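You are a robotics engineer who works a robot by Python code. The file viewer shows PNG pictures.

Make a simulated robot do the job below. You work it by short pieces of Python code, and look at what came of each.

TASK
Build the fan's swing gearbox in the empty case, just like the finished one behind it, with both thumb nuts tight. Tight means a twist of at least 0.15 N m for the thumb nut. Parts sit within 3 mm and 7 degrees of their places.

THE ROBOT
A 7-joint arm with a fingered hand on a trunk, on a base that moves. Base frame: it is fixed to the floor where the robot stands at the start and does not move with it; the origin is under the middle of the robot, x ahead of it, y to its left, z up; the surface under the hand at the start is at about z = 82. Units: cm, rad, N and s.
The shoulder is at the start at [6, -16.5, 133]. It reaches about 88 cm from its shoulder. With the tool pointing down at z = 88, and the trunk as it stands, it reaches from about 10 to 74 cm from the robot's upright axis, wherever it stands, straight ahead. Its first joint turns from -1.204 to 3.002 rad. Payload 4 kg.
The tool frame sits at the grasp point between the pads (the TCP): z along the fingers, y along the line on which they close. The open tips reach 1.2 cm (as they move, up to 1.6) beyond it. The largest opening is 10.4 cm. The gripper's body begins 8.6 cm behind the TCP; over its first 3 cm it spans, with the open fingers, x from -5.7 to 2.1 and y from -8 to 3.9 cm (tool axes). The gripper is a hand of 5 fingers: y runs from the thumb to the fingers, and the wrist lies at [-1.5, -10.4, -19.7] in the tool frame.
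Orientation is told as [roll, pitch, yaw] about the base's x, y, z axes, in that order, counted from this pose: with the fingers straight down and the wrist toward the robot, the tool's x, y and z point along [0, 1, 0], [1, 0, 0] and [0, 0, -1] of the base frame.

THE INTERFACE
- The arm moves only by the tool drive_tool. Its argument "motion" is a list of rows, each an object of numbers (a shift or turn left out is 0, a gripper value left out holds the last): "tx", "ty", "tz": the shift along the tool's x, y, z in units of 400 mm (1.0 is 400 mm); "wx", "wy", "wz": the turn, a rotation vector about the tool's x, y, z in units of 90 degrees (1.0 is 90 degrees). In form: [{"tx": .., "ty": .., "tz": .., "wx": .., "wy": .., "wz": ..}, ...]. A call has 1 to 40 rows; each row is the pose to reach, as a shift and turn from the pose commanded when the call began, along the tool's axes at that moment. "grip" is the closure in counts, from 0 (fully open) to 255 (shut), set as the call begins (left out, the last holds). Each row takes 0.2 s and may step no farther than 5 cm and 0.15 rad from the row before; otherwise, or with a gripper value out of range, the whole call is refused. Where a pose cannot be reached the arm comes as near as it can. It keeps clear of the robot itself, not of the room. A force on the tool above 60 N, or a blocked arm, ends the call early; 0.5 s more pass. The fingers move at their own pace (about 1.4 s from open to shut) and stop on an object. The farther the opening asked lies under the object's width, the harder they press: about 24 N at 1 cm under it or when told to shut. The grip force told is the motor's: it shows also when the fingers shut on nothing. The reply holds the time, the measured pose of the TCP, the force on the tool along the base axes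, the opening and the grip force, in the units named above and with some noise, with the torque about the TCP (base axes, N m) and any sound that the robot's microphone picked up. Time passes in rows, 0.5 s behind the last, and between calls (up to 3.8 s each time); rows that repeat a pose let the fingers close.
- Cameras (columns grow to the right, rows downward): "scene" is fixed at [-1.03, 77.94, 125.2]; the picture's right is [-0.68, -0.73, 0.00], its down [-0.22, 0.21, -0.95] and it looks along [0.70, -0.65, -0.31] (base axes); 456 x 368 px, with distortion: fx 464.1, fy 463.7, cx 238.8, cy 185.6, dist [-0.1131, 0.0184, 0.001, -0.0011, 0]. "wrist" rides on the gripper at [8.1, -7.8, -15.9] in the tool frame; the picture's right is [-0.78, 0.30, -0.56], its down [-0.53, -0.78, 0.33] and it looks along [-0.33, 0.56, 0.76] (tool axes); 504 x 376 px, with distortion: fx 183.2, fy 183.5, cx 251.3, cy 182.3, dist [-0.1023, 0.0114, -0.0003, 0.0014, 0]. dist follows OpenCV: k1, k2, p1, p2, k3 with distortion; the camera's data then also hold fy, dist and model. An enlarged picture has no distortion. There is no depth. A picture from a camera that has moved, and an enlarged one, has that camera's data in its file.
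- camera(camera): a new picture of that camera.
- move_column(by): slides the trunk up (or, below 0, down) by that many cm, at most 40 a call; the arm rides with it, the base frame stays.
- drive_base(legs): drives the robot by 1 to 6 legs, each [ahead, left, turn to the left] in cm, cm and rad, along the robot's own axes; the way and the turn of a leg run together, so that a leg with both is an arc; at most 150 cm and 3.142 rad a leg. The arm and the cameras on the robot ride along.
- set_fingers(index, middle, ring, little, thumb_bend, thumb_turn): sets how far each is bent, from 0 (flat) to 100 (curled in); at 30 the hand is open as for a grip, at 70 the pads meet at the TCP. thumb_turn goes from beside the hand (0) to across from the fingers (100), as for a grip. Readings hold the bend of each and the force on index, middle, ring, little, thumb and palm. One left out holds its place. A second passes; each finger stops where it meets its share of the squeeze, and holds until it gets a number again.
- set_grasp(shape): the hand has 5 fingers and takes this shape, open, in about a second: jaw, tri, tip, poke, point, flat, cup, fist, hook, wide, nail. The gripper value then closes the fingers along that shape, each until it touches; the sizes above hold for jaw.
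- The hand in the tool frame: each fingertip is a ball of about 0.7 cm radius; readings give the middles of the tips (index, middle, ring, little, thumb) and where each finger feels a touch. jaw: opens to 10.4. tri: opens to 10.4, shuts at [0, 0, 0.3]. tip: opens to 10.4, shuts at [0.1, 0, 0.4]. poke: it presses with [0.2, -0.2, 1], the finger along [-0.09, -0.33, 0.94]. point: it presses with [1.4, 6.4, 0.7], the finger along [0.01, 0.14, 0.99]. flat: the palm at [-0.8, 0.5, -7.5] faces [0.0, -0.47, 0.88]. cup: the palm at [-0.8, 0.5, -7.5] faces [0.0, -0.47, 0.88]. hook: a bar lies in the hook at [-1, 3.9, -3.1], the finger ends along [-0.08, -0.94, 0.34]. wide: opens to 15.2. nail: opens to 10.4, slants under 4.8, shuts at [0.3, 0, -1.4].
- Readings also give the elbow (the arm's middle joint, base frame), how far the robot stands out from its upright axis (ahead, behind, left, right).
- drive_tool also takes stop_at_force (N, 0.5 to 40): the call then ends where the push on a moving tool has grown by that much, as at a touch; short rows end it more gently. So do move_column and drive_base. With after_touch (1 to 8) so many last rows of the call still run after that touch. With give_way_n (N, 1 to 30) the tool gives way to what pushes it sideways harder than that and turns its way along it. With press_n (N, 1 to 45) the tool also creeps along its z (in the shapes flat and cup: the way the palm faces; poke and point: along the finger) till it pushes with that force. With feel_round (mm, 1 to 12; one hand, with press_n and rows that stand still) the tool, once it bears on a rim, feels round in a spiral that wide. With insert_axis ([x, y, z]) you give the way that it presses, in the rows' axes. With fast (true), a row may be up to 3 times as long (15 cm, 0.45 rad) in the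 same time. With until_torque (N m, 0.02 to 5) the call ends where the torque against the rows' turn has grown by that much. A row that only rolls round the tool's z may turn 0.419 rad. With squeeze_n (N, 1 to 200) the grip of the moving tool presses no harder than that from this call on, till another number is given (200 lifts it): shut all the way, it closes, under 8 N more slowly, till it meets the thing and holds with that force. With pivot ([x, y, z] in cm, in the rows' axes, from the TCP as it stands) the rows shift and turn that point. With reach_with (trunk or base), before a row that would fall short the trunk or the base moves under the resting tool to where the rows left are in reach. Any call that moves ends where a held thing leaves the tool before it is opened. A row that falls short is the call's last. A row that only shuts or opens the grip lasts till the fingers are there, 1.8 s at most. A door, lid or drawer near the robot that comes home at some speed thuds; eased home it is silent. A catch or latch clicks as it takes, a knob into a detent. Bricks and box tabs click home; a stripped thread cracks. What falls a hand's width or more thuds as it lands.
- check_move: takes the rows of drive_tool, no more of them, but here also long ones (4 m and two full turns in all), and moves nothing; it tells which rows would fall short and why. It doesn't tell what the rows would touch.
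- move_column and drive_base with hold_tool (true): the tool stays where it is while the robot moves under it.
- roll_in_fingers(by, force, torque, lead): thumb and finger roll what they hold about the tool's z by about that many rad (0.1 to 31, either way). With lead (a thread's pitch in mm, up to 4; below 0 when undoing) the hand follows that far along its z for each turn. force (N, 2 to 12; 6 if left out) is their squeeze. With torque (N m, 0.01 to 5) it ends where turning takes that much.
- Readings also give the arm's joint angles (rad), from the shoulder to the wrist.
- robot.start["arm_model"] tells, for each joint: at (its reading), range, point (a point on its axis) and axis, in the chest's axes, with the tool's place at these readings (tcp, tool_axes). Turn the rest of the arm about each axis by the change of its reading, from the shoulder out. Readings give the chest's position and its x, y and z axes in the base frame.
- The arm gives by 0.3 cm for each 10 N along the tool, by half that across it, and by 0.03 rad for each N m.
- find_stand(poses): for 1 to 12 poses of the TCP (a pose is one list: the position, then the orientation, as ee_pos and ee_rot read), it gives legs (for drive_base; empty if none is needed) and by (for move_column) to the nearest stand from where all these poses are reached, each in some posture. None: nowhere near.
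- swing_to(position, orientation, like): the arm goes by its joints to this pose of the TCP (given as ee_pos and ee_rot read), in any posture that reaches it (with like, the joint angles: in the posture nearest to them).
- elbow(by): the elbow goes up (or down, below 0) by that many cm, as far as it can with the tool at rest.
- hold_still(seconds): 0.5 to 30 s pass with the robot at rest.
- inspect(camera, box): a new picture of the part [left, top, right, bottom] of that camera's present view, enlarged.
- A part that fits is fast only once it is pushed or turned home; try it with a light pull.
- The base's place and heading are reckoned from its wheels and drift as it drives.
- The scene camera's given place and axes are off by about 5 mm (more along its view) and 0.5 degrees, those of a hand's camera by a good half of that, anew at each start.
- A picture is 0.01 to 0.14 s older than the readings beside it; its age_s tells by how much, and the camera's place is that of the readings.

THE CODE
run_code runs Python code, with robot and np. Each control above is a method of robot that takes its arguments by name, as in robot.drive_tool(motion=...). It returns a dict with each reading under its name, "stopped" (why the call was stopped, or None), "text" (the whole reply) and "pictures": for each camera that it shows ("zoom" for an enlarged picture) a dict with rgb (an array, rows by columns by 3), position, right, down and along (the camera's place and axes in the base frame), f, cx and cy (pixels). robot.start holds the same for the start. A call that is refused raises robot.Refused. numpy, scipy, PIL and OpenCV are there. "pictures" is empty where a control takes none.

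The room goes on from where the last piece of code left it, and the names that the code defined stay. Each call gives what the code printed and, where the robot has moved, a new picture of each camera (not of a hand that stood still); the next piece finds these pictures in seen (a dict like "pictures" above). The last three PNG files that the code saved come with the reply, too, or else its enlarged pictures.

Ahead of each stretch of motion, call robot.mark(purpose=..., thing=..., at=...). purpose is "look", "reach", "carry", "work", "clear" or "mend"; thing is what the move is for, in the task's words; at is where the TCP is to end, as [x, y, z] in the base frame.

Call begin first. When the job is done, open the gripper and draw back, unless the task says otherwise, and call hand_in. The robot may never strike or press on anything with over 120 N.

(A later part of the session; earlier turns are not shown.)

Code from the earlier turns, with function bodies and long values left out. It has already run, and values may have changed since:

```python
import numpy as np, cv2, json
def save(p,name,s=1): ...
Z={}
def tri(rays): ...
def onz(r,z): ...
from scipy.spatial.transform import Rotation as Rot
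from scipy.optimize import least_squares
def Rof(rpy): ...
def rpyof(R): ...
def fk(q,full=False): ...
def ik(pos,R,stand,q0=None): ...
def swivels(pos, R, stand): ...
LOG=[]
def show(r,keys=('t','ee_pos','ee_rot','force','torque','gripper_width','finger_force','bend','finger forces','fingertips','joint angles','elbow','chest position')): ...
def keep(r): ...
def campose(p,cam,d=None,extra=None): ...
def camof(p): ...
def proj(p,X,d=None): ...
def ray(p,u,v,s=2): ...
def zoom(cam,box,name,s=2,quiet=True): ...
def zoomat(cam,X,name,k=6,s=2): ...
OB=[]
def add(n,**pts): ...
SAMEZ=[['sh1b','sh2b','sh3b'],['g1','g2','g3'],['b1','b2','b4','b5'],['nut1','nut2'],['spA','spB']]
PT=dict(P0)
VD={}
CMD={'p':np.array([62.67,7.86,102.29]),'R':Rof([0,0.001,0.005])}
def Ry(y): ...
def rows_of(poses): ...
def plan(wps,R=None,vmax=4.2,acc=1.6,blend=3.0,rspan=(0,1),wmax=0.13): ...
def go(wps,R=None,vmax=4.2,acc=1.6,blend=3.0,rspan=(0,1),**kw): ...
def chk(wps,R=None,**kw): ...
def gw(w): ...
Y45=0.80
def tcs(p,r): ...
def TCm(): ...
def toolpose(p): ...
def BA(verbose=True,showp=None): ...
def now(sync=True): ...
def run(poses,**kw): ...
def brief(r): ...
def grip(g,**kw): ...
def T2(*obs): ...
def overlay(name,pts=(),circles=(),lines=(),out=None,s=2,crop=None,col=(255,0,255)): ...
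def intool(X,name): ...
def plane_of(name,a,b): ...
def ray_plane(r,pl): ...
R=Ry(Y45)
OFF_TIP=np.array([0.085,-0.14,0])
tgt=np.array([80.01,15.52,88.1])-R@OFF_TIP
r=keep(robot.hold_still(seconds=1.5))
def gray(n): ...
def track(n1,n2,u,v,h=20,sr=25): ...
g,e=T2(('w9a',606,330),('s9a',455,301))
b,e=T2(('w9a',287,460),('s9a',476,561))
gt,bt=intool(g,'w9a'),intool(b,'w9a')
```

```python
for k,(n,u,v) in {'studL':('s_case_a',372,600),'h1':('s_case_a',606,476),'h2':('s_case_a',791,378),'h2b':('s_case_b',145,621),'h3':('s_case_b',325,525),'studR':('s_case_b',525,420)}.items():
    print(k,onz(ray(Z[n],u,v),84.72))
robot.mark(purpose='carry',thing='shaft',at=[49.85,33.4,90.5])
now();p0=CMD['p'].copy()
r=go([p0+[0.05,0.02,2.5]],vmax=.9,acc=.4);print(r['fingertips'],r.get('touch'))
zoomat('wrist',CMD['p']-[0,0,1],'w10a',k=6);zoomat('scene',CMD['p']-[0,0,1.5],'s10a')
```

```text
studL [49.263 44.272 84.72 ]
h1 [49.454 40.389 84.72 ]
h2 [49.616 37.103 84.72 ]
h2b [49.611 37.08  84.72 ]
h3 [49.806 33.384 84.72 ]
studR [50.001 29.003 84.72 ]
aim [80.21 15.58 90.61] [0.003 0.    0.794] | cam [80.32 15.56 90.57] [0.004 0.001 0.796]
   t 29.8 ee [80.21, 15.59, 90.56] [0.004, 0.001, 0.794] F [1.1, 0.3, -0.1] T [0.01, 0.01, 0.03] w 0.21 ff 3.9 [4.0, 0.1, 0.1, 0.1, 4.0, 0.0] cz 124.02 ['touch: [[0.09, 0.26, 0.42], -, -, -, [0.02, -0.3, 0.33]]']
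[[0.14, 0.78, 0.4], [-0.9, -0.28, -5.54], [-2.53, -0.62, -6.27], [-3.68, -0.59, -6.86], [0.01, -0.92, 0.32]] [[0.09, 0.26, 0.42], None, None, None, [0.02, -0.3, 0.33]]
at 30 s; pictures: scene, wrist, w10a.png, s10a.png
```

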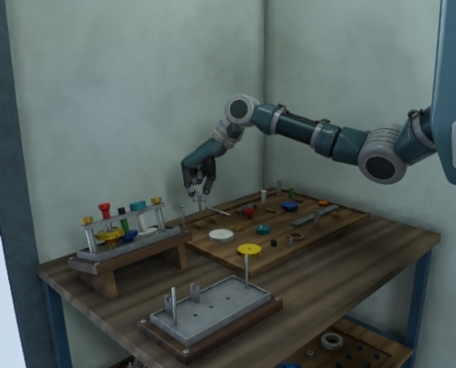

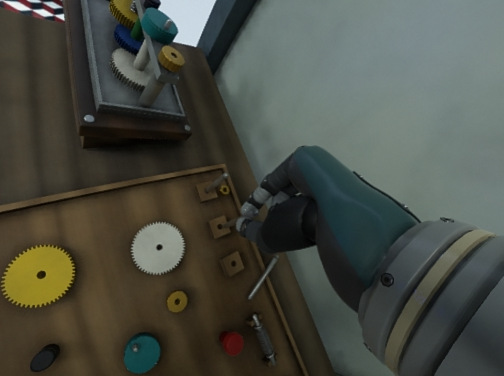

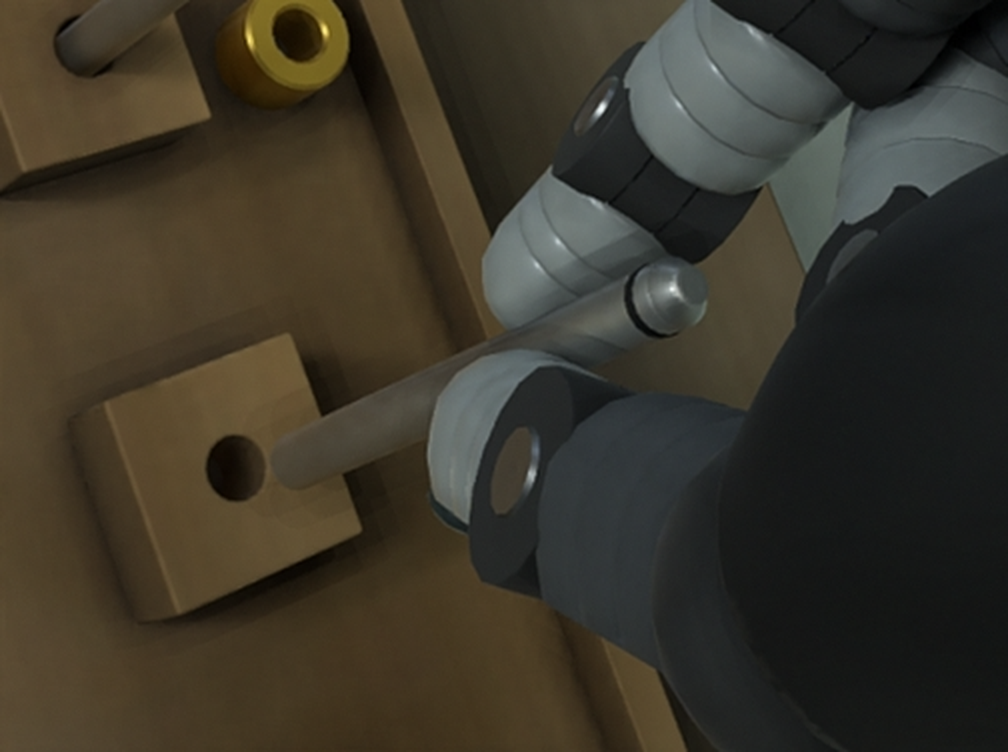

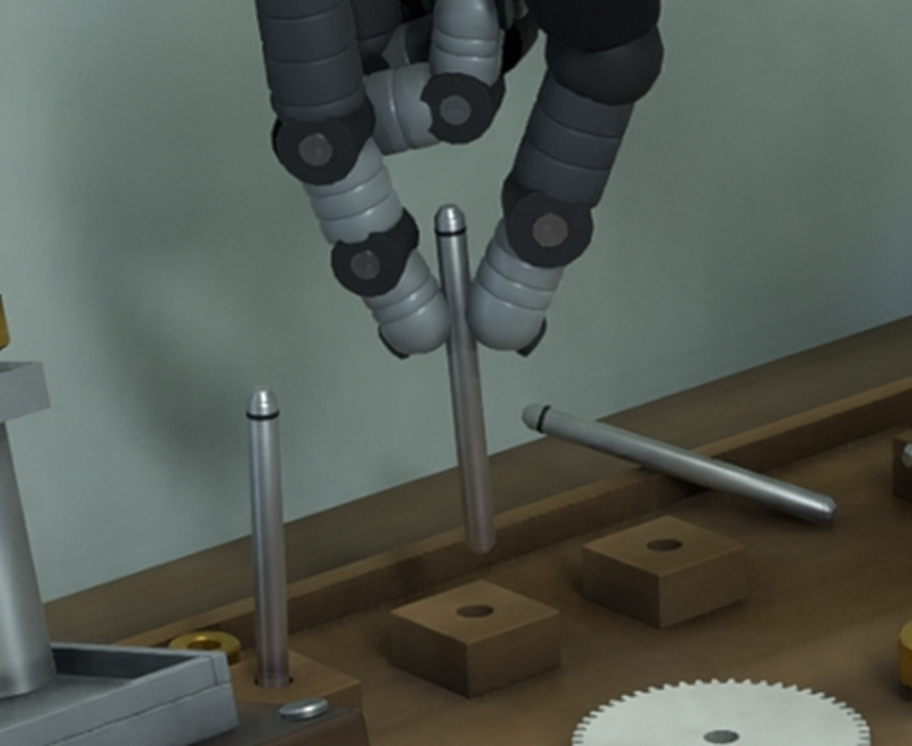

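```python
print(track('w9b','w10a',600,327))
def rot_ab(a,b):
    a=np.array(a,float)/np.linalg.norm(a);b=np.array(b,float)/np.linalg.norm(b);c=np.cross(a,b);s=np.linalg.norm(c)
    return np.eye(3) if s<1e-9 else Rot.from_rotvec(c/s*np.arctan2(s,a@b)).as_matrix()
def pose_for(pt_tool,ax_tool,X,yaw):
    R=Ry(yaw);R=rot_ab(R@np.array(ax_tool,float),[0,0,-1])@R
    return np.array(X,float)-R@np.array(pt_tool,float),R
H={'h3':np.array([49.81,33.38,84.72]),'h2':np.array([49.61,37.09,84.72]),'h1':np.array([49.45,40.39,84.72])}
pt=np.array([0.087,-0.225,5.2]);ax=np.array([0.013,-0.05,1])
tp,R=pose_for(pt,ax,H['h3']+[0,0,1.5],Y45);print(tp,rpyof(R))
now();p0=CMD['p'].copy()
wps=[p0+[-1.5,-.3,3.5],[64,22,95],[55,32.5,94.5],tp+[0,0,2],tp]
chk(wps,R,blend=[3,8,4,1.5])
r=go(wps,R,blend=[3,8,4,1.5]);print(r['fingertips'],r.get('touch'),r['joint angles'])
zoomat('wrist',H['h3']+[0,0,3],'w11a',k=5);zoomat('scene',H['h3']+[0,0,4],'s11a',k=4.5)
```

```text
[660.91 299.16   0.3   -2.84   0.96]
[49.8   33.341 91.425] [-0.013 -0.05   0.8  ]
every row is in reach
fingertips at the last pose, as now bent (base frame): [[50.3, 34.0, 91.1], [50.0, 32.3, 96.9], [50.9, 31.0, 97.7], [51.7, 30.1, 98.2], [49.1, 32.7, 91.1]]
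aim [49.8  33.34 91.43] [-0.013 -0.05   0.8  ] | cam [49.82 33.11 91.57] [-0.005 -0.052  0.8  ]
   t 32.7 ee [49.91, 33.16, 91.67] [-0.007, -0.053, 0.799] F [0.1, 0.3, -0.7] T [0.0, 0.01, 0.03] w 0.21 ff 4.3 [4.0, 0.0, 0.0, 0.1, 3.9, 0.0] cz 124.02 ['touch: [[0.09, 0.32, 0.41], -, -, -, [0.0, -0.26, 0.24]]']
[[0.14, 0.78, 0.4], [-0.9, -0.28, -5.54], [-2.53, -0.62, -6.27], [-3.68, -0.59, -6.86], [0.01, -0.92, 0.32]] [[0.09, 0.32, 0.41], None, None, None, [0.0, -0.26, 0.24]] [0.55, 0.129, -1.073, 2.04, 0.283, -1.504, 0.469]
at 33 s; pictures: scene, wrist, w11a.png, s11a.png
```

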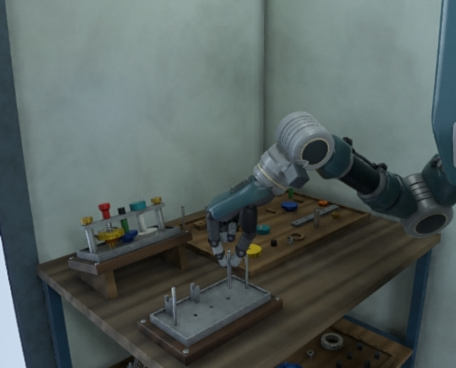

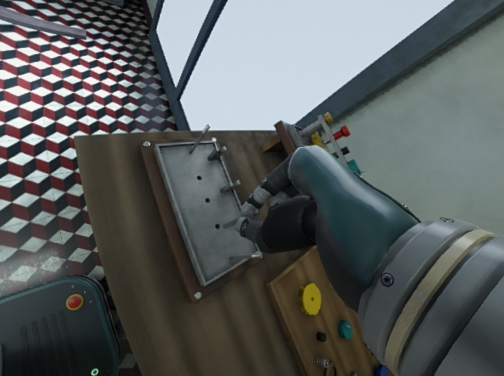

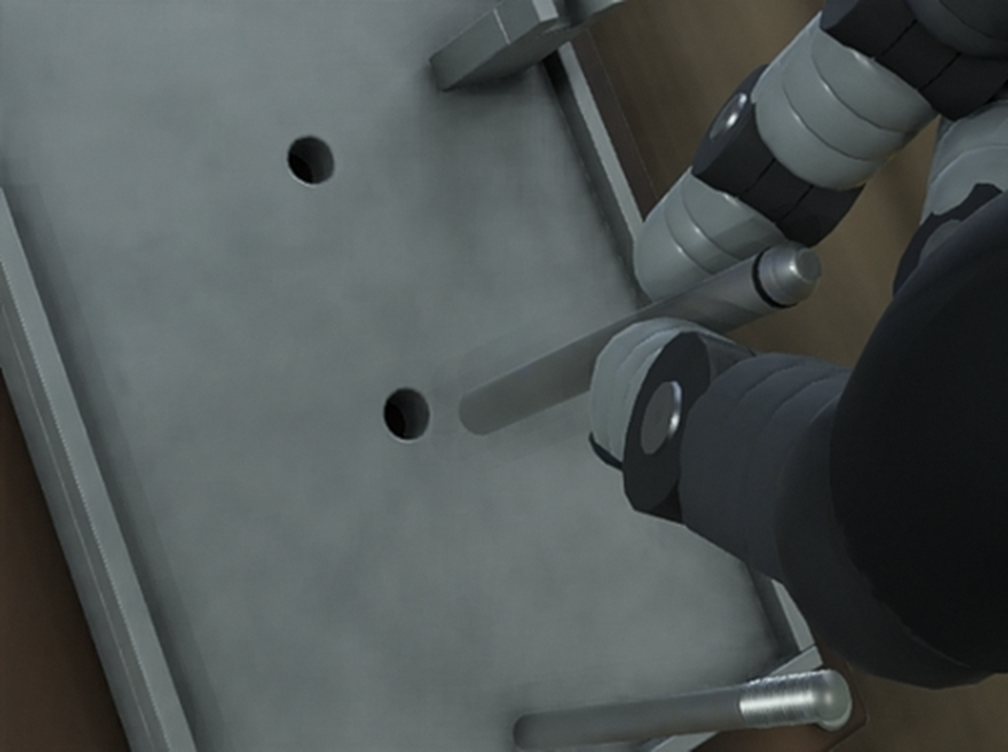

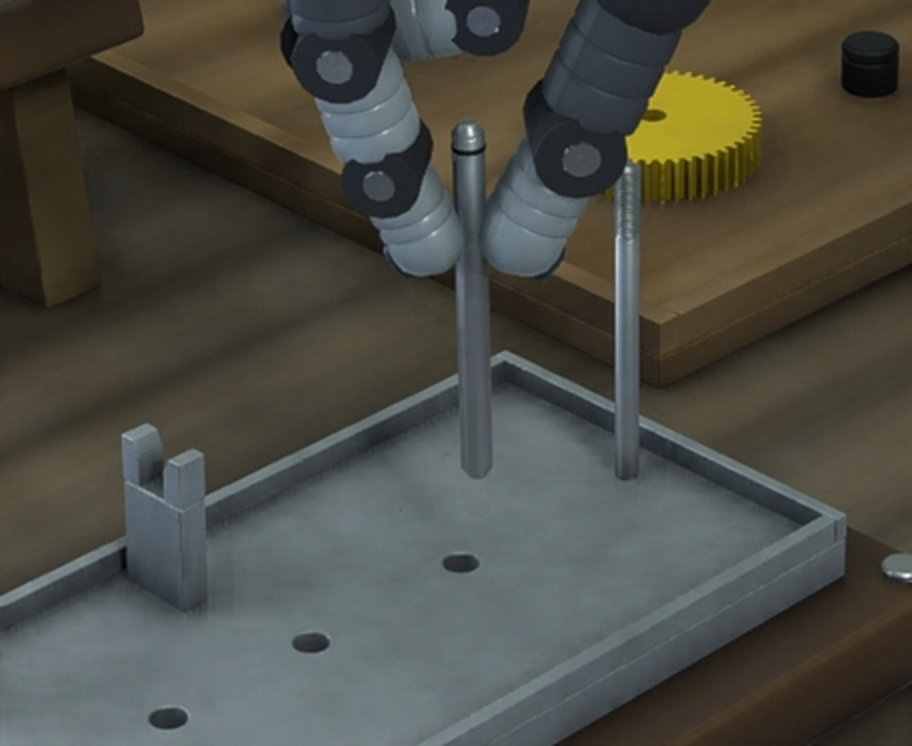

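```python
zoom('wrist',[135,115,250,215],'w11b');zoom('wrist',[180,255,360,376],'w11c');zoom('wrist',[275,100,375,185],'w11d')
```

```text
at 33 s; pictures: w11b.png, w11c.png, w11d.png
```

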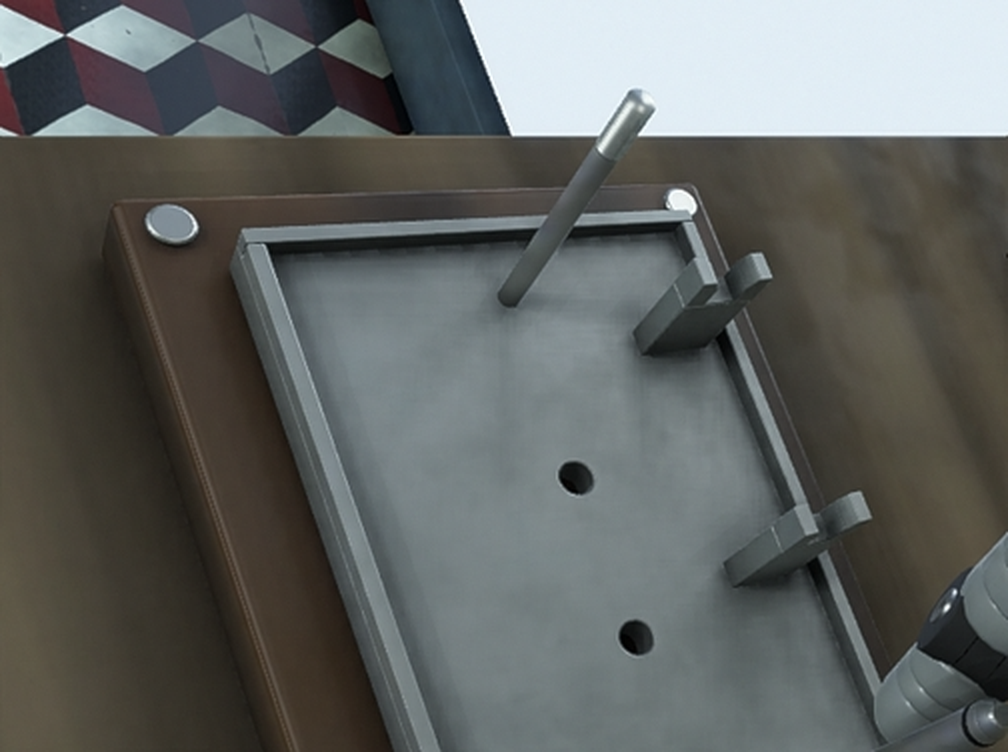

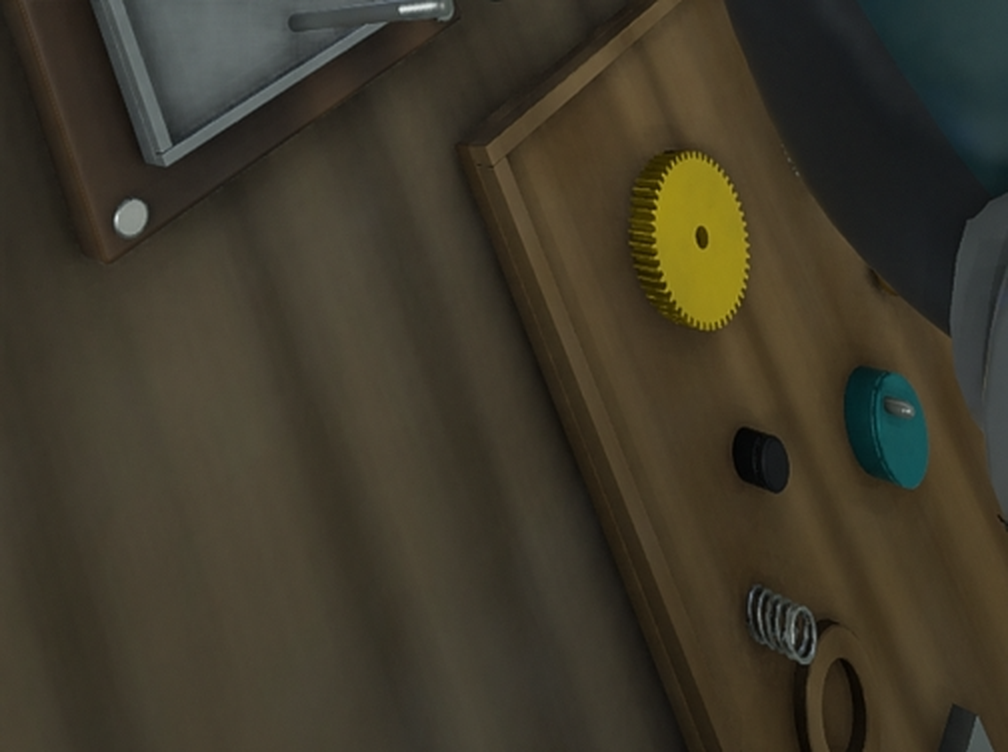

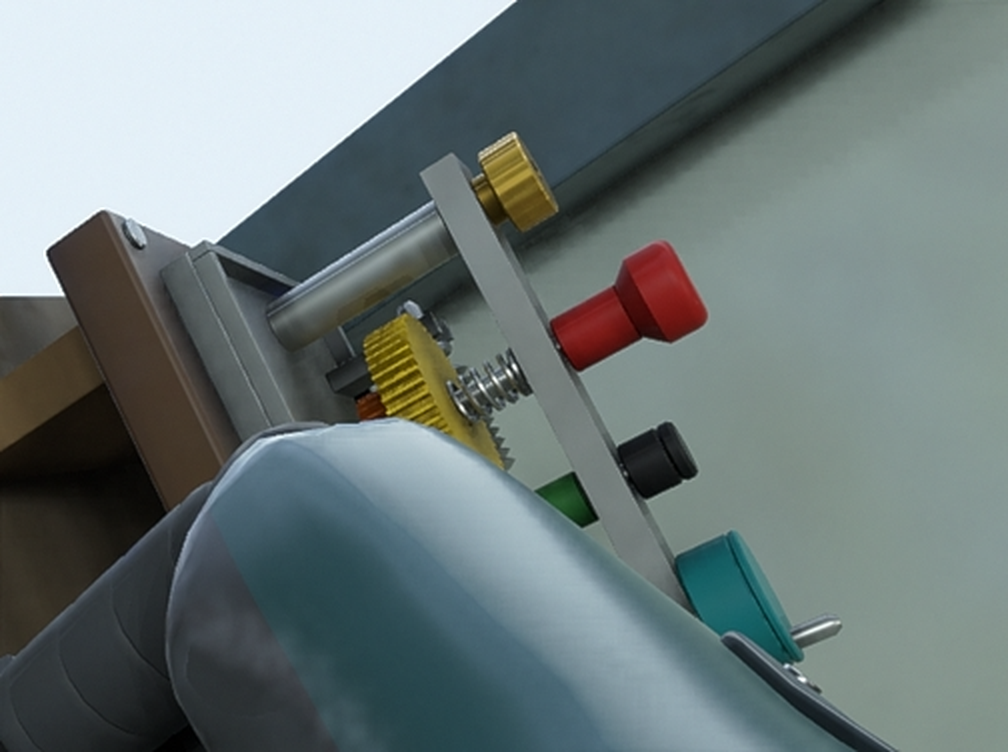

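```python
add('w11a',h2=(311,160),h3=(407,414),studRb=(528,732))
add('w11b',h1=(576,478),h2=(636,637),studLb=(508,298),screwNL=(172,224),screwFL=(680,202))
add('w11c',screwNR=(131,217),yellow=(702,237),black=(774,464))
add('s_case_a',h1=(606,476),h2=(791,378),studLb=(372,600));add('s_case_b',h2=(145,621),h3=(325,525),screwNR=(858,531))
add('s11a',h1=(168,717),h2=(311,642),h3=(461,562))
add('s_case',screwNL=(322,637),screwFL=(80,466),screwNR=(836,334))
add('w7b',sh3b=(223,154));add('s7b',sh3b=(398,500));add('w10a',sh2b=(236,467),bush=(298,32));add('s10a',sh2b=(475,610))
OB[:]=[o for o in OB if not(o[0] in('sh3b','sh2b') and o[1] in('s_tray_a','w_tray_a','w1a','w2a'))]
SAMEZ+= [['h1','h2','h3','studRb','studLb'],['screwNL','screwFL','screwNR','screwFR']]
BA()
```

```text
wrist [0.0013, 0.1477, 0.4533, -0.0017, 0.0029, 0.0043] sd [0.0494, 0.0527, 0.0745, 0.0016, 0.0015, 0.0016]
scene [0.3409, -0.1359, 0.4804, 0.0078, -0.009, 0.0004] sd [0.1613, 0.1286, 0.1739, 0.0011, 0.0016, 0.0011]
0 [0.0369, -0.161, 0.0686, 0.0016, -0.0014, 0.0053]
3 [0.0255, -0.0099, -0.0175, -0.0004, -0.0001, 0.0001]
4 [0.0319, -0.001, -0.0206, -0.0004, -0.0007, -0.0013]
11 [0.0, 0.0027, -0.0, 0.0001, 0.0, 0.0]
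15 [-0.0581, -0.0015, -0.0221, -0.0001, 0.0014, 0.0002]
16 [-0.006, 0.0148, 0.0181, -0.0008, -0.0006, 0.0004]
rms 0.59 [('mblack', 'w_model', [-0.0, -3.3]), ('mid2', 'w2a', [0.6, 2.6]), ('idx2', 's2hand', [-3.1, -0.8])]
sh1b [79.81 20.48 84.05] [0.07 0.06 0.08]
white [72.45 15.56 83.78] [0.06 0.05 0.08]
nut1 [72.51  9.64 84.21] [0.07 0.05 0.08]
bush [82.58 20.12 83.88] [0.07 0.06 0.08]
wsl [81.83 -7.54 86.51] [0.09 0.08 0.09]
spA [ 83.46 -15.37  87.47] [0.1  0.09 0.08]
gsl [ 80.02 -16.56  85.6 ] [0.1  0.1  0.09]
blue [73.42 -8.52 84.68] [0.08 0.08 0.09]
orange [ 69.93 -18.18  83.83] [0.09 0.09 0.09]
spB [61.52 -4.79 87.48] [0.07 0.07 0.08]
nut2 [ 61.88 -12.94  84.21] [0.08 0.08 0.08]
b1 [65.46 -2.28 83.71] [0.07 0.06 0.08]
b2 [65.62 -6.17 83.71] [0.08 0.07 0.08]
b4 [ 65.87 -13.15  83.71] [0.08 0.08 0.08]
b5 [ 66.03 -17.54  83.71] [0.09 0.09 0.08]
yellow [62.33 16.47 83.88] [0.06 0.05 0.08]
black [61.43 10.09 84.06] [0.06 0.05 0.08]
studRb [50.01 29.   84.64] [0.06 0.06 0.08]
mnutR [75.16 30.23 95.1 ] [0.07 0.06 0.07]
mblack [74.76 38.29 95.01] [0.07 0.06 0.08]
mscrewNR [68.44 27.93 89.21] [0.06 0.05 0.08]
mscrewFR [78.51 28.43 86.7 ] [0.09 0.08 0.12]
screwFR [55.27 27.28 84.01] [0.06 0.06 0.08]
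g1 [79.79 20.49 89.47] [0.07 0.05 0.08]
g2 [79.98 15.49 89.46] [0.07 0.05 0.08]
g3 [80.17 10.48 89.47] [0.07 0.06 0.08]
idx2 [80.43 13.26 92.05] [0.06 0.06 0.06]
mid2 [81.61 12.07 92.14] [0.06 0.06 0.07]
thb2 [77.91  9.41 92.12] [0.06 0.06 0.06]
h2 [49.61 37.09 84.64] [0.07 0.06 0.08]
h3 [49.79 33.39 84.64] [0.07 0.06 0.08]
h1 [49.45 40.39 84.64] [0.07 0.07 0.08]
studLb [49.26 44.28 84.64] [0.08 0.07 0.08]
screwNL [43.95 46.33 84.01] [0.08 0.08 0.08]
screwFL [54.34 46.87 84.  ] [0.08 0.08 0.08]
screwNR [44.88 26.76 84.  ] [0.07 0.07 0.08]
sh3b [80.15 10.48 84.05] [0.07 0.06 0.08]
sh2b [79.99 15.48 84.05] [0.07 0.06 0.08]
at 33 s; pictures: none, as the robot has not moved
```

```python
from scipy.ndimage import map_coordinates, gaussian_filter1d
def centre(name,A,B,rad,tol=.12):
    """centre of a cylinder's outline between 3D points A,B; returns px (1x), measured radius"""
    p=Z[name];a,b=proj(p,A),proj(p,B);o,R=campose(p,p['cam']);M=(A+B)/2
    ax=(B-A)/np.linalg.norm(B-A);side=np.cross(ax,M-o);side/=np.linalg.norm(side)
    n=proj(p,M+side*.1)-proj(p,M);n*=10
    s=np.arange(-rad-tol*2,rad+tol*2,.004);t=np.linspace(0,1,25)
    P=np.array([proj(p,A+(B-A)*ti+side*s[:,None]) for ti in t])-.5
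    im=np.asarray(p['rgb']).astype(float)
    pr=np.stack([map_coordinates(im[...,c],[P[...,1],P[...,0]],order=1).mean(0) for c in range(3)],1)
    g=np.linalg.norm(gaussian_filter1d(pr,3,axis=0,order=1),axis=1)
    best=None
    for c in np.arange(-tol,tol,.004):
        for dr in np.arange(-.03,.031,.006):
            v=np.sqrt(np.interp(c-rad-dr,s,g)*np.interp(c+rad+dr,s,g))
            if best is None or v>best[0]: best=(v,c,rad+dr)
    return proj(p,M+side*best[1]),best[2],best[1]
def fit_axis(names,A,B,rad,spans,tol=.12):
    pls=[]
    for n,sp in zip(names,spans):
        cs=[centre(n,A+(B-A)*f0,A+(B-A)*f1,rad,tol) for f0,f1 in sp]
        print('  ',n,[(round(c[1],3),round(c[2],3)) for c in cs])
        pls.append(plane_of(n,cs[0][0]*2,cs[1][0]*2))
    out=[]
    for X in (A,B):
        Mx=np.array([pls[0][1],pls[1][1],(B-A)]);out.append(np.linalg.solve(Mx,[pls[0][1]@pls[0][0],pls[1][1]@pls[1][0],(B-A)@X]))
    return out
g,e=T2(('w11a',783,277),('s11a',468,149));print(g,e,intool(g,'w11a'))
b,e=T2(('w11a',481,413),('s11a',477,466));print(b,e,intool(b,'w11a'))
g2,b2=fit_axis(['w11a','s11a'],g,b,.29,[[(.05,.15),(.75,.95)],[(.03,.15),(.75,.95)]])
print(g2,b2,intool(g2,'w11a'),intool(b2,'w11a'))
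overlay('w11a',pts=[PT['h3']],circles=[(g2,.29),(b2,.29),(PT['h3'],.35)]);overlay('s11a',pts=[PT['h3']],circles=[(g2,.29),(b2,.29),(PT['h3'],.35)])
```

```text
[49.805 33.115 92.895] [0.027 0.027] [ 0.008  0.061 -1.325]
[49.751 33.014 86.505] [0.015 0.015] [ 0.005 -0.383  5.05 ]
   w11a [(np.float64(0.302), np.float64(-0.02)), (np.float64(0.278), np.float64(-0.012))]
   s11a [(np.float64(0.296), np.float64(0.028)), (np.float64(0.26), np.float64(0.052))]
[49.745 33.133 92.895] [49.659 33.019 86.506] [ 0.062  0.032 -1.327] [ 0.075 -0.445  5.046]
at 33 s; pictures: w11a.png, s11a.png
```

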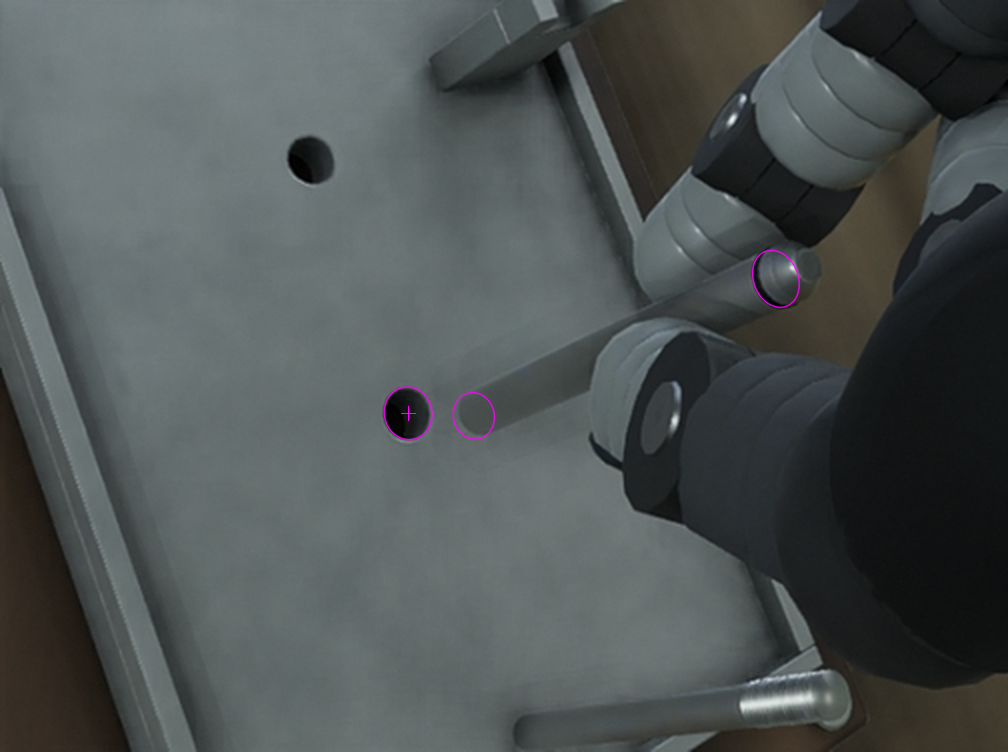

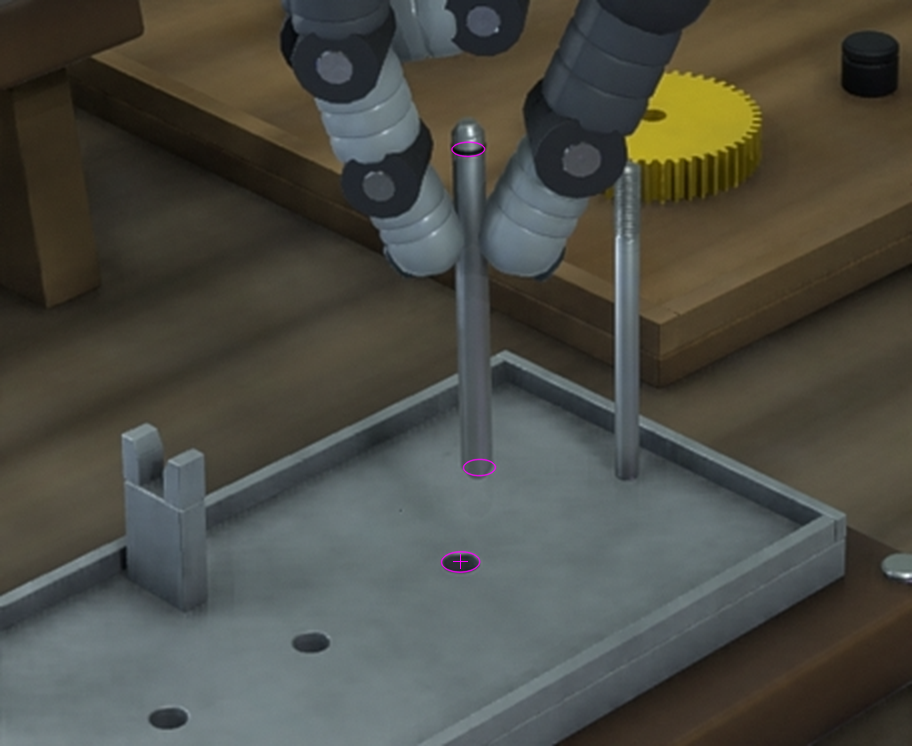

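```python
def corrected(pt,axis_dn,X,rot=True):
    """tool pose that brings the held part's world point pt to X and its axis plumb"""
    Q=rot_ab(axis_dn,[0,0,-1]) if rot else np.eye(3)
    return np.array(X,float)+Q@(CMD['p']-np.array(pt)),Q@CMD['R']
now()
g=np.array([49.80,33.12,92.9]);b=np.array([49.74,33.02,86.5])
tp,R=corrected(b,b-g,PT['h3']+[0,0,0.55])
r=go([tp+[0,0,.6],tp],R,vmax=.6,acc=.3,blend=.4)
zoomat('wrist',PT['h3']+[0,0,3],'w12a',k=5.5);zoomat('scene',PT['h3']+[0,0,3.5],'s12a',k=5.5)
overlay('w12a',circles=[(PT['h3'],.35),(PT['h3']+[0,0,6.95],.29)]);overlay('s12a',circles=[(PT['h3'],.35),(PT['h3']+[0,0,6.95],.29)])
```

```text
aim [49.82 33.4  90.26] [-0.   -0.07  0.8 ] | cam [49.7  33.58 90.2 ] [-0.003 -0.069  0.802]
   t 33.9 ee [49.78, 33.54, 90.22] [-0.004, -0.067, 0.801] F [-0.1, 0.7, -0.1] T [0.0, 0.04, 0.0] w 0.21 ff 3.9 [3.9, 0.1, 0.0, 0.0, 4.0, 0.1] cz 124.02 ['touch: [[0.12, 0.32, 0.47], -, -, -, [-0.04, -0.25, 0.25]]']
at 34 s; pictures: scene, wrist, w12a.png, s12a.png
```

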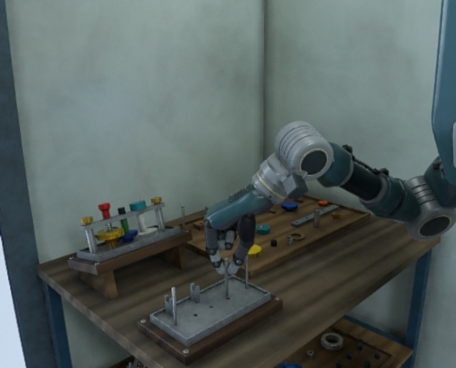

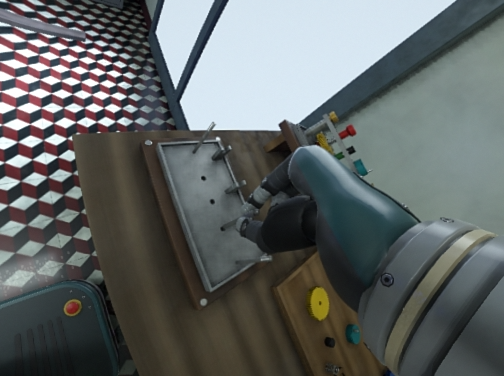

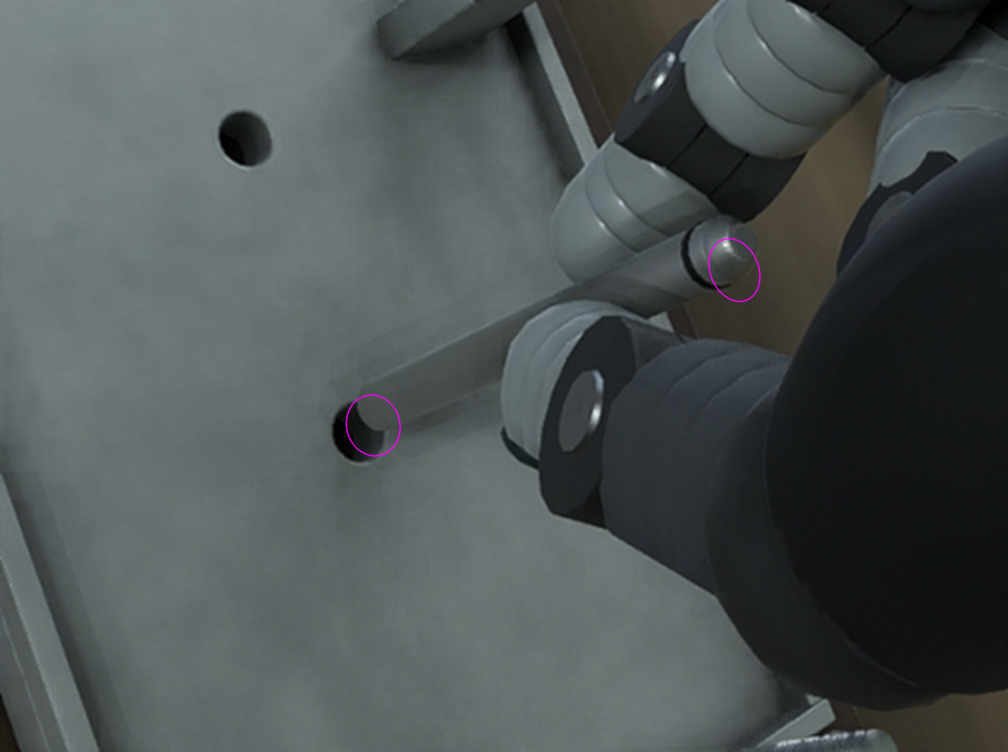

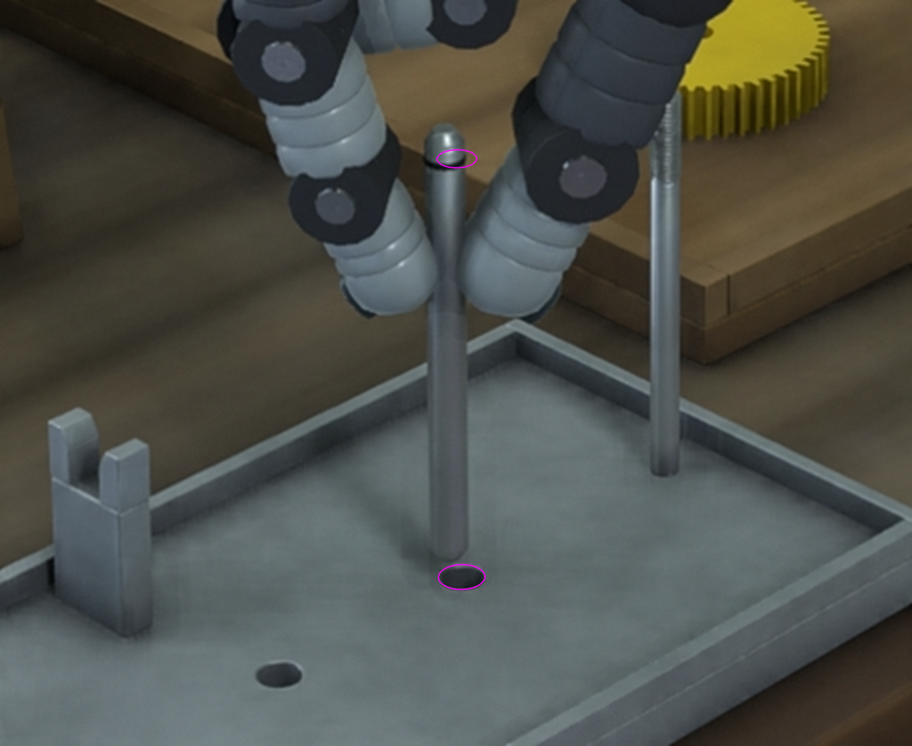

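```python
_campose0=campose
def campose(p,cam,d=None,extra=None):
    o,R=_campose0(p,cam,d)
    if d is None and cam=='wrist' and p.get('view') in VD:
        e=VD[p['view']];o=o+e[:3];R=Rot.from_rotvec(e[3:]).as_matrix()@R
    return o,R
_toolpose0=toolpose
def toolpose(p):
    t,R=_toolpose0(p)
    if p.get('view') in VD:
        e=VD[p['view']];oc=np.array(p['position']);Q=Rot.from_rotvec(e[3:]).as_matrix();t=oc+e[:3]+Q@(t-oc);R=Q@R
    return t,R
def fixview(*obs):
    """obs: (image name, landmark name or point, u, v), all from one wrist view"""
    v=Z[obs[0][0]]['view'];VS=np.array([.06,.06,.06,.002,.002,.002])
    def f(e):
        VD[v]=e
        return np.r_[e/VS,np.concatenate([(2*proj(Z[n],PT[k] if isinstance(k,str) else np.array(k))-[uu,vv])/1.0 for n,k,uu,vv in obs])]
    s=least_squares(f,np.zeros(6),x_scale=VS);VD[v]=s.x;f(s.x)
    print('view',v,s.x.round(4).tolist(),'res',s.fun[6:].round(1).tolist())
def blob(name,u,v,r=30,dark=True):
    """centre (2x px) of a dark hole near u,v by an ellipse fit to its rim"""
    g=cv2.GaussianBlur(gray(name),(0,0),.7);c=np.array([u/2,v/2]);r=r/2
    for it in range(3):
        pts=[]
        for a in np.linspace(0,2*np.pi,48,endpoint=False):
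            s=np.arange(.45*r,1.5*r,.2);d=np.array([np.cos(a),np.sin(a)]);P=c+s[:,None]*d-.5
            pr=np.gradient(map_coordinates(g,[P[:,1],P[:,0]],order=1));pts.append(c+d*s[np.argmax(pr if dark else -pr)])
        pts=np.array(pts,np.float32);el=cv2.fitEllipse(pts);c=np.array(el[0])
    return (2*c).round(1).tolist(),(np.array(el[1])).round(1).tolist()
print(blob('w12a',246,139,27),blob('w11a',311,160,24),blob('w11a',407,414,24))
zoom('wrist',[135,115,250,215],'w12b')
overlay('w12b',pts=[PT[k] for k in('h1','h2','screwNL','studLb')])
```

```text
([245.5, 138.9], [24.7, 28.9]) ([311.1, 160.2], [21.9, 24.8]) ([406.8, 414.1], [22.6, 25.9])
at 34 s; pictures: w12b.png
```

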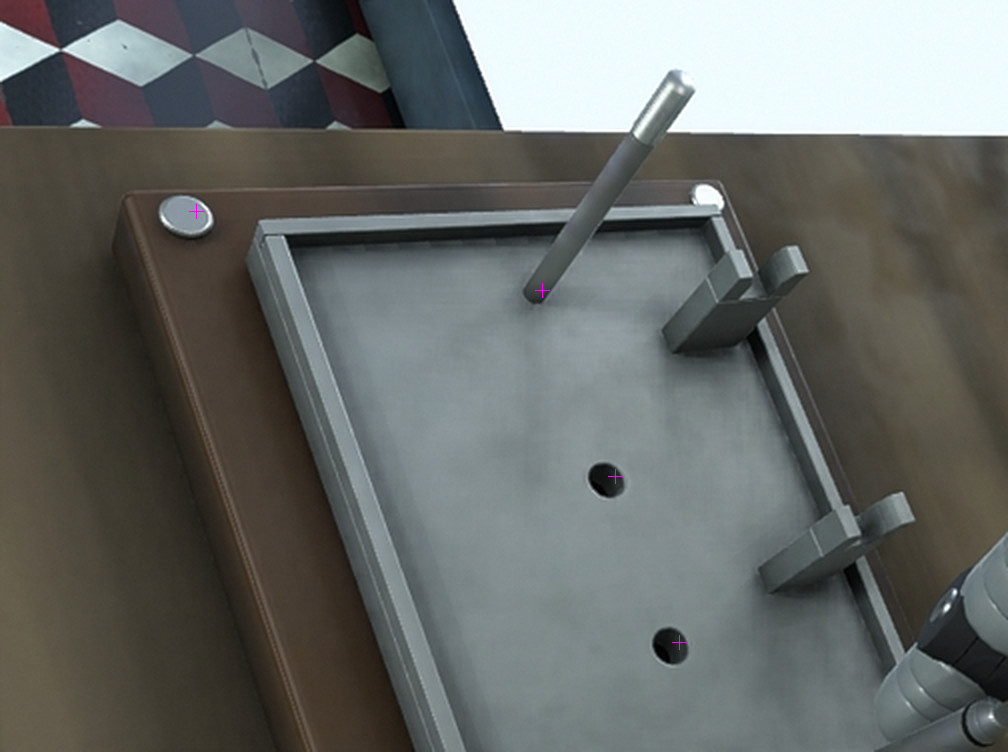

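```python
def ortho(name,X,h,st=.02):
    p=Z[name];g=np.arange(-h,h+1e-6,st);XX,YY=np.meshgrid(g,g)
    P=proj(p,np.c_[X[0]+XX.ravel(),X[1]+YY.ravel(),np.full(XX.size,X[2])])-.5
    return map_coordinates(gray(name),[P[:,1],P[:,0]],order=1,mode='nearest').reshape(XX.shape).astype(np.float32)
LM={}
def addlm(k,name,h=.7,X=None):
    if X is not None: PT[k]=np.array(X,float)
    LM[k]=(ortho(name,PT[k],h),h)
addlm('screwNL','w11b');addlm('screwNR','w11c');addlm('screwFL','w11b',.55);addlm('h1','w11b',.55);addlm('h2','w11a',.55);addlm('h3','w11a',.5)
def locate(keys=None,thr=.85,quiet=False):
    full=dict(robot.camera(camera='wrist')['pictures']['wrist']);full['cam']='wrist';obs=[];VD.pop(len(LOG),None)
    for k in keys or LM:
        o,R=campose(full,'wrist');c=(PT[k]-o)@R
        if c[2]<=0 or np.linalg.norm(c[:2]/c[2])>1.7 or np.linalg.norm(c)>40: continue
        u,v=proj(full,PT[k])
        if not(12<u<492 and 12<v<364): continue
        n='lm_'+k;zoomat('wrist',PT[k],n,k=6,s=0);t,h=LM[k];s=ortho(n,PT[k],h+.4)
        c=cv2.matchTemplate(s,t,cv2.TM_CCOEFF_NORMED);y,x=np.unravel_index(c.argmax(),c.shape)
        if c.max()<thr or min(x,y)==0 or max(x,y)==c.shape[0]-1: 
            if not quiet: print('  miss',k,round(float(c.max()),2))
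            continue
        sub=lambda l,m,r:.5*(l-r)/(l-2*m+r);m=(c.shape[0]-1)/2
        d=np.array([x+sub(*c[y,x-1:x+2])-m,y+sub(*c[y-1:y+2,x])-m,0])*.02
        obs.append((n,k,*(2*proj(Z[n],PT[k]+d))))
    if obs: print('  used',[o[1] for o in obs],end=' ');fixview(*obs)
    full['view']=len(LOG);t,R=toolpose(full);print('  tool',t.round(3),rpyof(R).round(4));return t,R
t,R=locate()
print('h3 pred',2*proj(Z['w12a'],PT['h3']))
g,e=T2(('w12a',712,258),('s12a',446,160));print(g,e,intool(g,'w12a'))
b,e=T2(('w12a',381,404),('s12a',449,547));print(b,e,intool(b,'w12a'))
print([(l['cmd'].round(2),l['camtool'][0].round(2),l['ee_pos']) for l in LOG[-3:]])
```

```text
used ['screwNL', 'screwNR', 'screwFL', 'h1', 'h2', 'h3'] view 17 [0.1141, 0.0403, 0.0986, -0.0014, -0.0013, -0.0004] res [-0.1, -0.6, -0.0, 0.5, -0.8, 1.5, 0.4, -1.0, 0.2, 0.5, 0.5, -1.0]
  tool [49.837 33.591 90.313] [-0.005 -0.069  0.802]
h3 pred [359.076 431.626]
[49.798 33.581 91.627] [0.01 0.01] [ 0.014  0.056 -1.314]
[49.85  33.58  85.205] [0. 0.] [ 0.007 -0.35   5.096]
[(array([80.21, 15.58, 90.61]), array([80.32, 15.56, 90.57]), [80.21, 15.59, 90.56]), (array([49.8 , 33.34, 91.43]), array([49.82, 33.11, 91.57]), [49.91, 33.16, 91.67]), (array([49.82, 33.4 , 90.26]), array([49.7 , 33.58, 90.2 ]), [49.78, 33.54, 90.22])]
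at 34 s; pictures: 149_zoom.png, 151_zoom.png, 153_zoom.png
```

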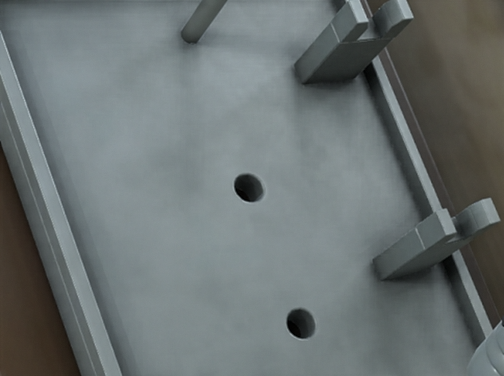

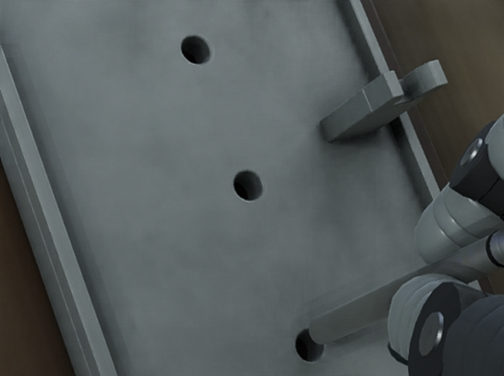

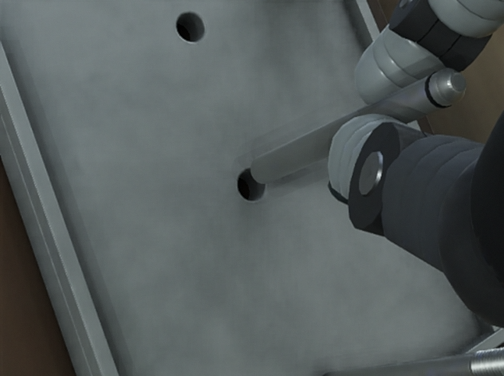

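```python
KF={'P':np.diag([.08]*3+[.003]*3)**2}
def kf_update(t,R,sp=.11,sr=.004):
    y=np.r_[t-CMD['p'],Rot.from_matrix(R@CMD['R'].T).as_rotvec()];P=KF['P'];K=P@np.linalg.inv(P+np.diag([sp]*3+[sr]*3)**2)
    d=K@y;KF['P']=(np.eye(6)-K)@P;CMD['p']=CMD['p']+d[:3];CMD['R']=Rot.from_rotvec(d[3:]).as_matrix()@CMD['R']
def measured(r):
    p=r['pictures'].get('wrist') or robot.camera(camera='wrist')['pictures']['wrist']
    t,R=_toolpose0(p);Re=Rof(r['ee_rot'])
    return (t+np.array(r['ee_pos']))/2,Rot.from_matrix([R,Re]).mean().as_matrix()
ACT={}
def run(poses,reset=False,**kw):
    r=keep(robot.drive_tool(motion=rows_of(poses),**kw));t,R=measured(r);ACT['p'],ACT['R']=t,R
    if np.linalg.norm(r['force'])<2 and r['pictures'].get('wrist'): tcs(r['pictures']['wrist'],r)
    LOG[-1]['cmd']=np.array(poses[-1][0]);F=np.array(r.get('mean force',r['force']))
    if r['stopped'] or reset or 'press_n' in kw or 'give_way_n' in kw:
        CMD['p']=t-F*np.array([.015,.015,.03])*(np.linalg.norm(F)>2)
        if np.linalg.norm(Rot.from_matrix(R@poses[-1][1].T).as_rotvec())<.012: CMD['R']=poses[-1][1]
        else: CMD['R']=R;KF['P'][3:,3:]=np.eye(3)*.004**2
        KF['P'][:3,:]=0;KF['P'][:,:3]=0;KF['P'][:3,:3]=np.eye(3)*.1**2
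    else:
        D=np.array(poses[-1][0])-CMD['p'];A=np.eye(6);A[:3,3:]=-np.array([[0,-D[2],D[1]],[D[2],0,-D[0]],[-D[1],D[0],0]])
        KF['P']=A@KF['P']@A.T+np.diag([.01+.001*np.linalg.norm(D)]*3+[.0003]*3)**2
        CMD['p']=np.array(poses[-1][0],float);CMD['R']=poses[-1][1]
        if np.linalg.norm(F)<2.5 and np.linalg.norm(D)>1: kf_update(t,R)
    print('aim',np.round(poses[-1][0],2),rpyof(poses[-1][1]).round(3),'| meas',t.round(2),rpyof(R).round(3),'| stopped',r['stopped'])
    brief(r);return r
def brief(r):
    ex=[l for l in r['text'].split('\n') if l.split(':')[0] not in('t','ee_pos','ee_rot','force','torque','gripper_width','finger_force','shape','bend','finger forces','fingertips','joint angles','elbow','trunk travel left (down, up)','robot x, y, heading','stands out','chest position','chest axes',"joints allow a turn about the tool's z of")]
    print('   t',r['t'],'F',r['force'],'T',r['torque'],'w',r['gripper_width'],'ff',r['finger_force'],r['finger forces'],'cz',r['chest position'][2],ex);print('   tips',r['fingertips'])
CMD['p']=t.copy();CMD['R']=Rof([-0.002,-0.069,0.801])
p0=CMD['p'].copy();R=CMD['R'];sh=np.array([-0.05,-0.20,0])
ps=[(p0+sh*.6+[0,0,-.03],R),(p0+sh+[0,0,-.1],R)]+[(p0+sh+[0,0,-z],R) for z in np.arange(.25,1.9,.17)]
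r=run(ps,stop_at_force=2.5)
zoomat('wrist',PT['h3']+[0,0,3],'w13a',k=5.5);zoomat('scene',PT['h3']+[0,0,3.5],'s13a',k=5.5)
```

```text
aim [49.79 33.39 88.53] [-0.002 -0.069  0.801] | meas [49.73 33.3  88.94] [-0.004 -0.068  0.801] | stopped stopped in row 11: the force on the tool changed by as much as was asked; the commanded pose now lies on the row's line, as far along as the tool got
   t 36.7 F [0.7, 0.1, -0.3] T [0.03, -0.01, 0.02] w 0.27 ff 4.2 [3.3, 0.0, 0.0, 0.0, 3.2, 0.0] cz 124.02 ['touch: [[0.13, 0.24, 0.4], -, -, -, [0.02, -0.28, 0.35]]', "stopped in row 11: the force on the tool changed by as much as was asked; the commanded pose now lies on the row's line, as far along as the tool got"]
   tips [[0.11, 0.66, 0.4], [-0.9, -0.28, -5.54], [-2.53, -0.62, -6.27], [-3.68, -0.59, -6.86], [0.0, -0.77, 0.37]]
at 37 s; pictures: scene, wrist, w13a.png, s13a.png
```

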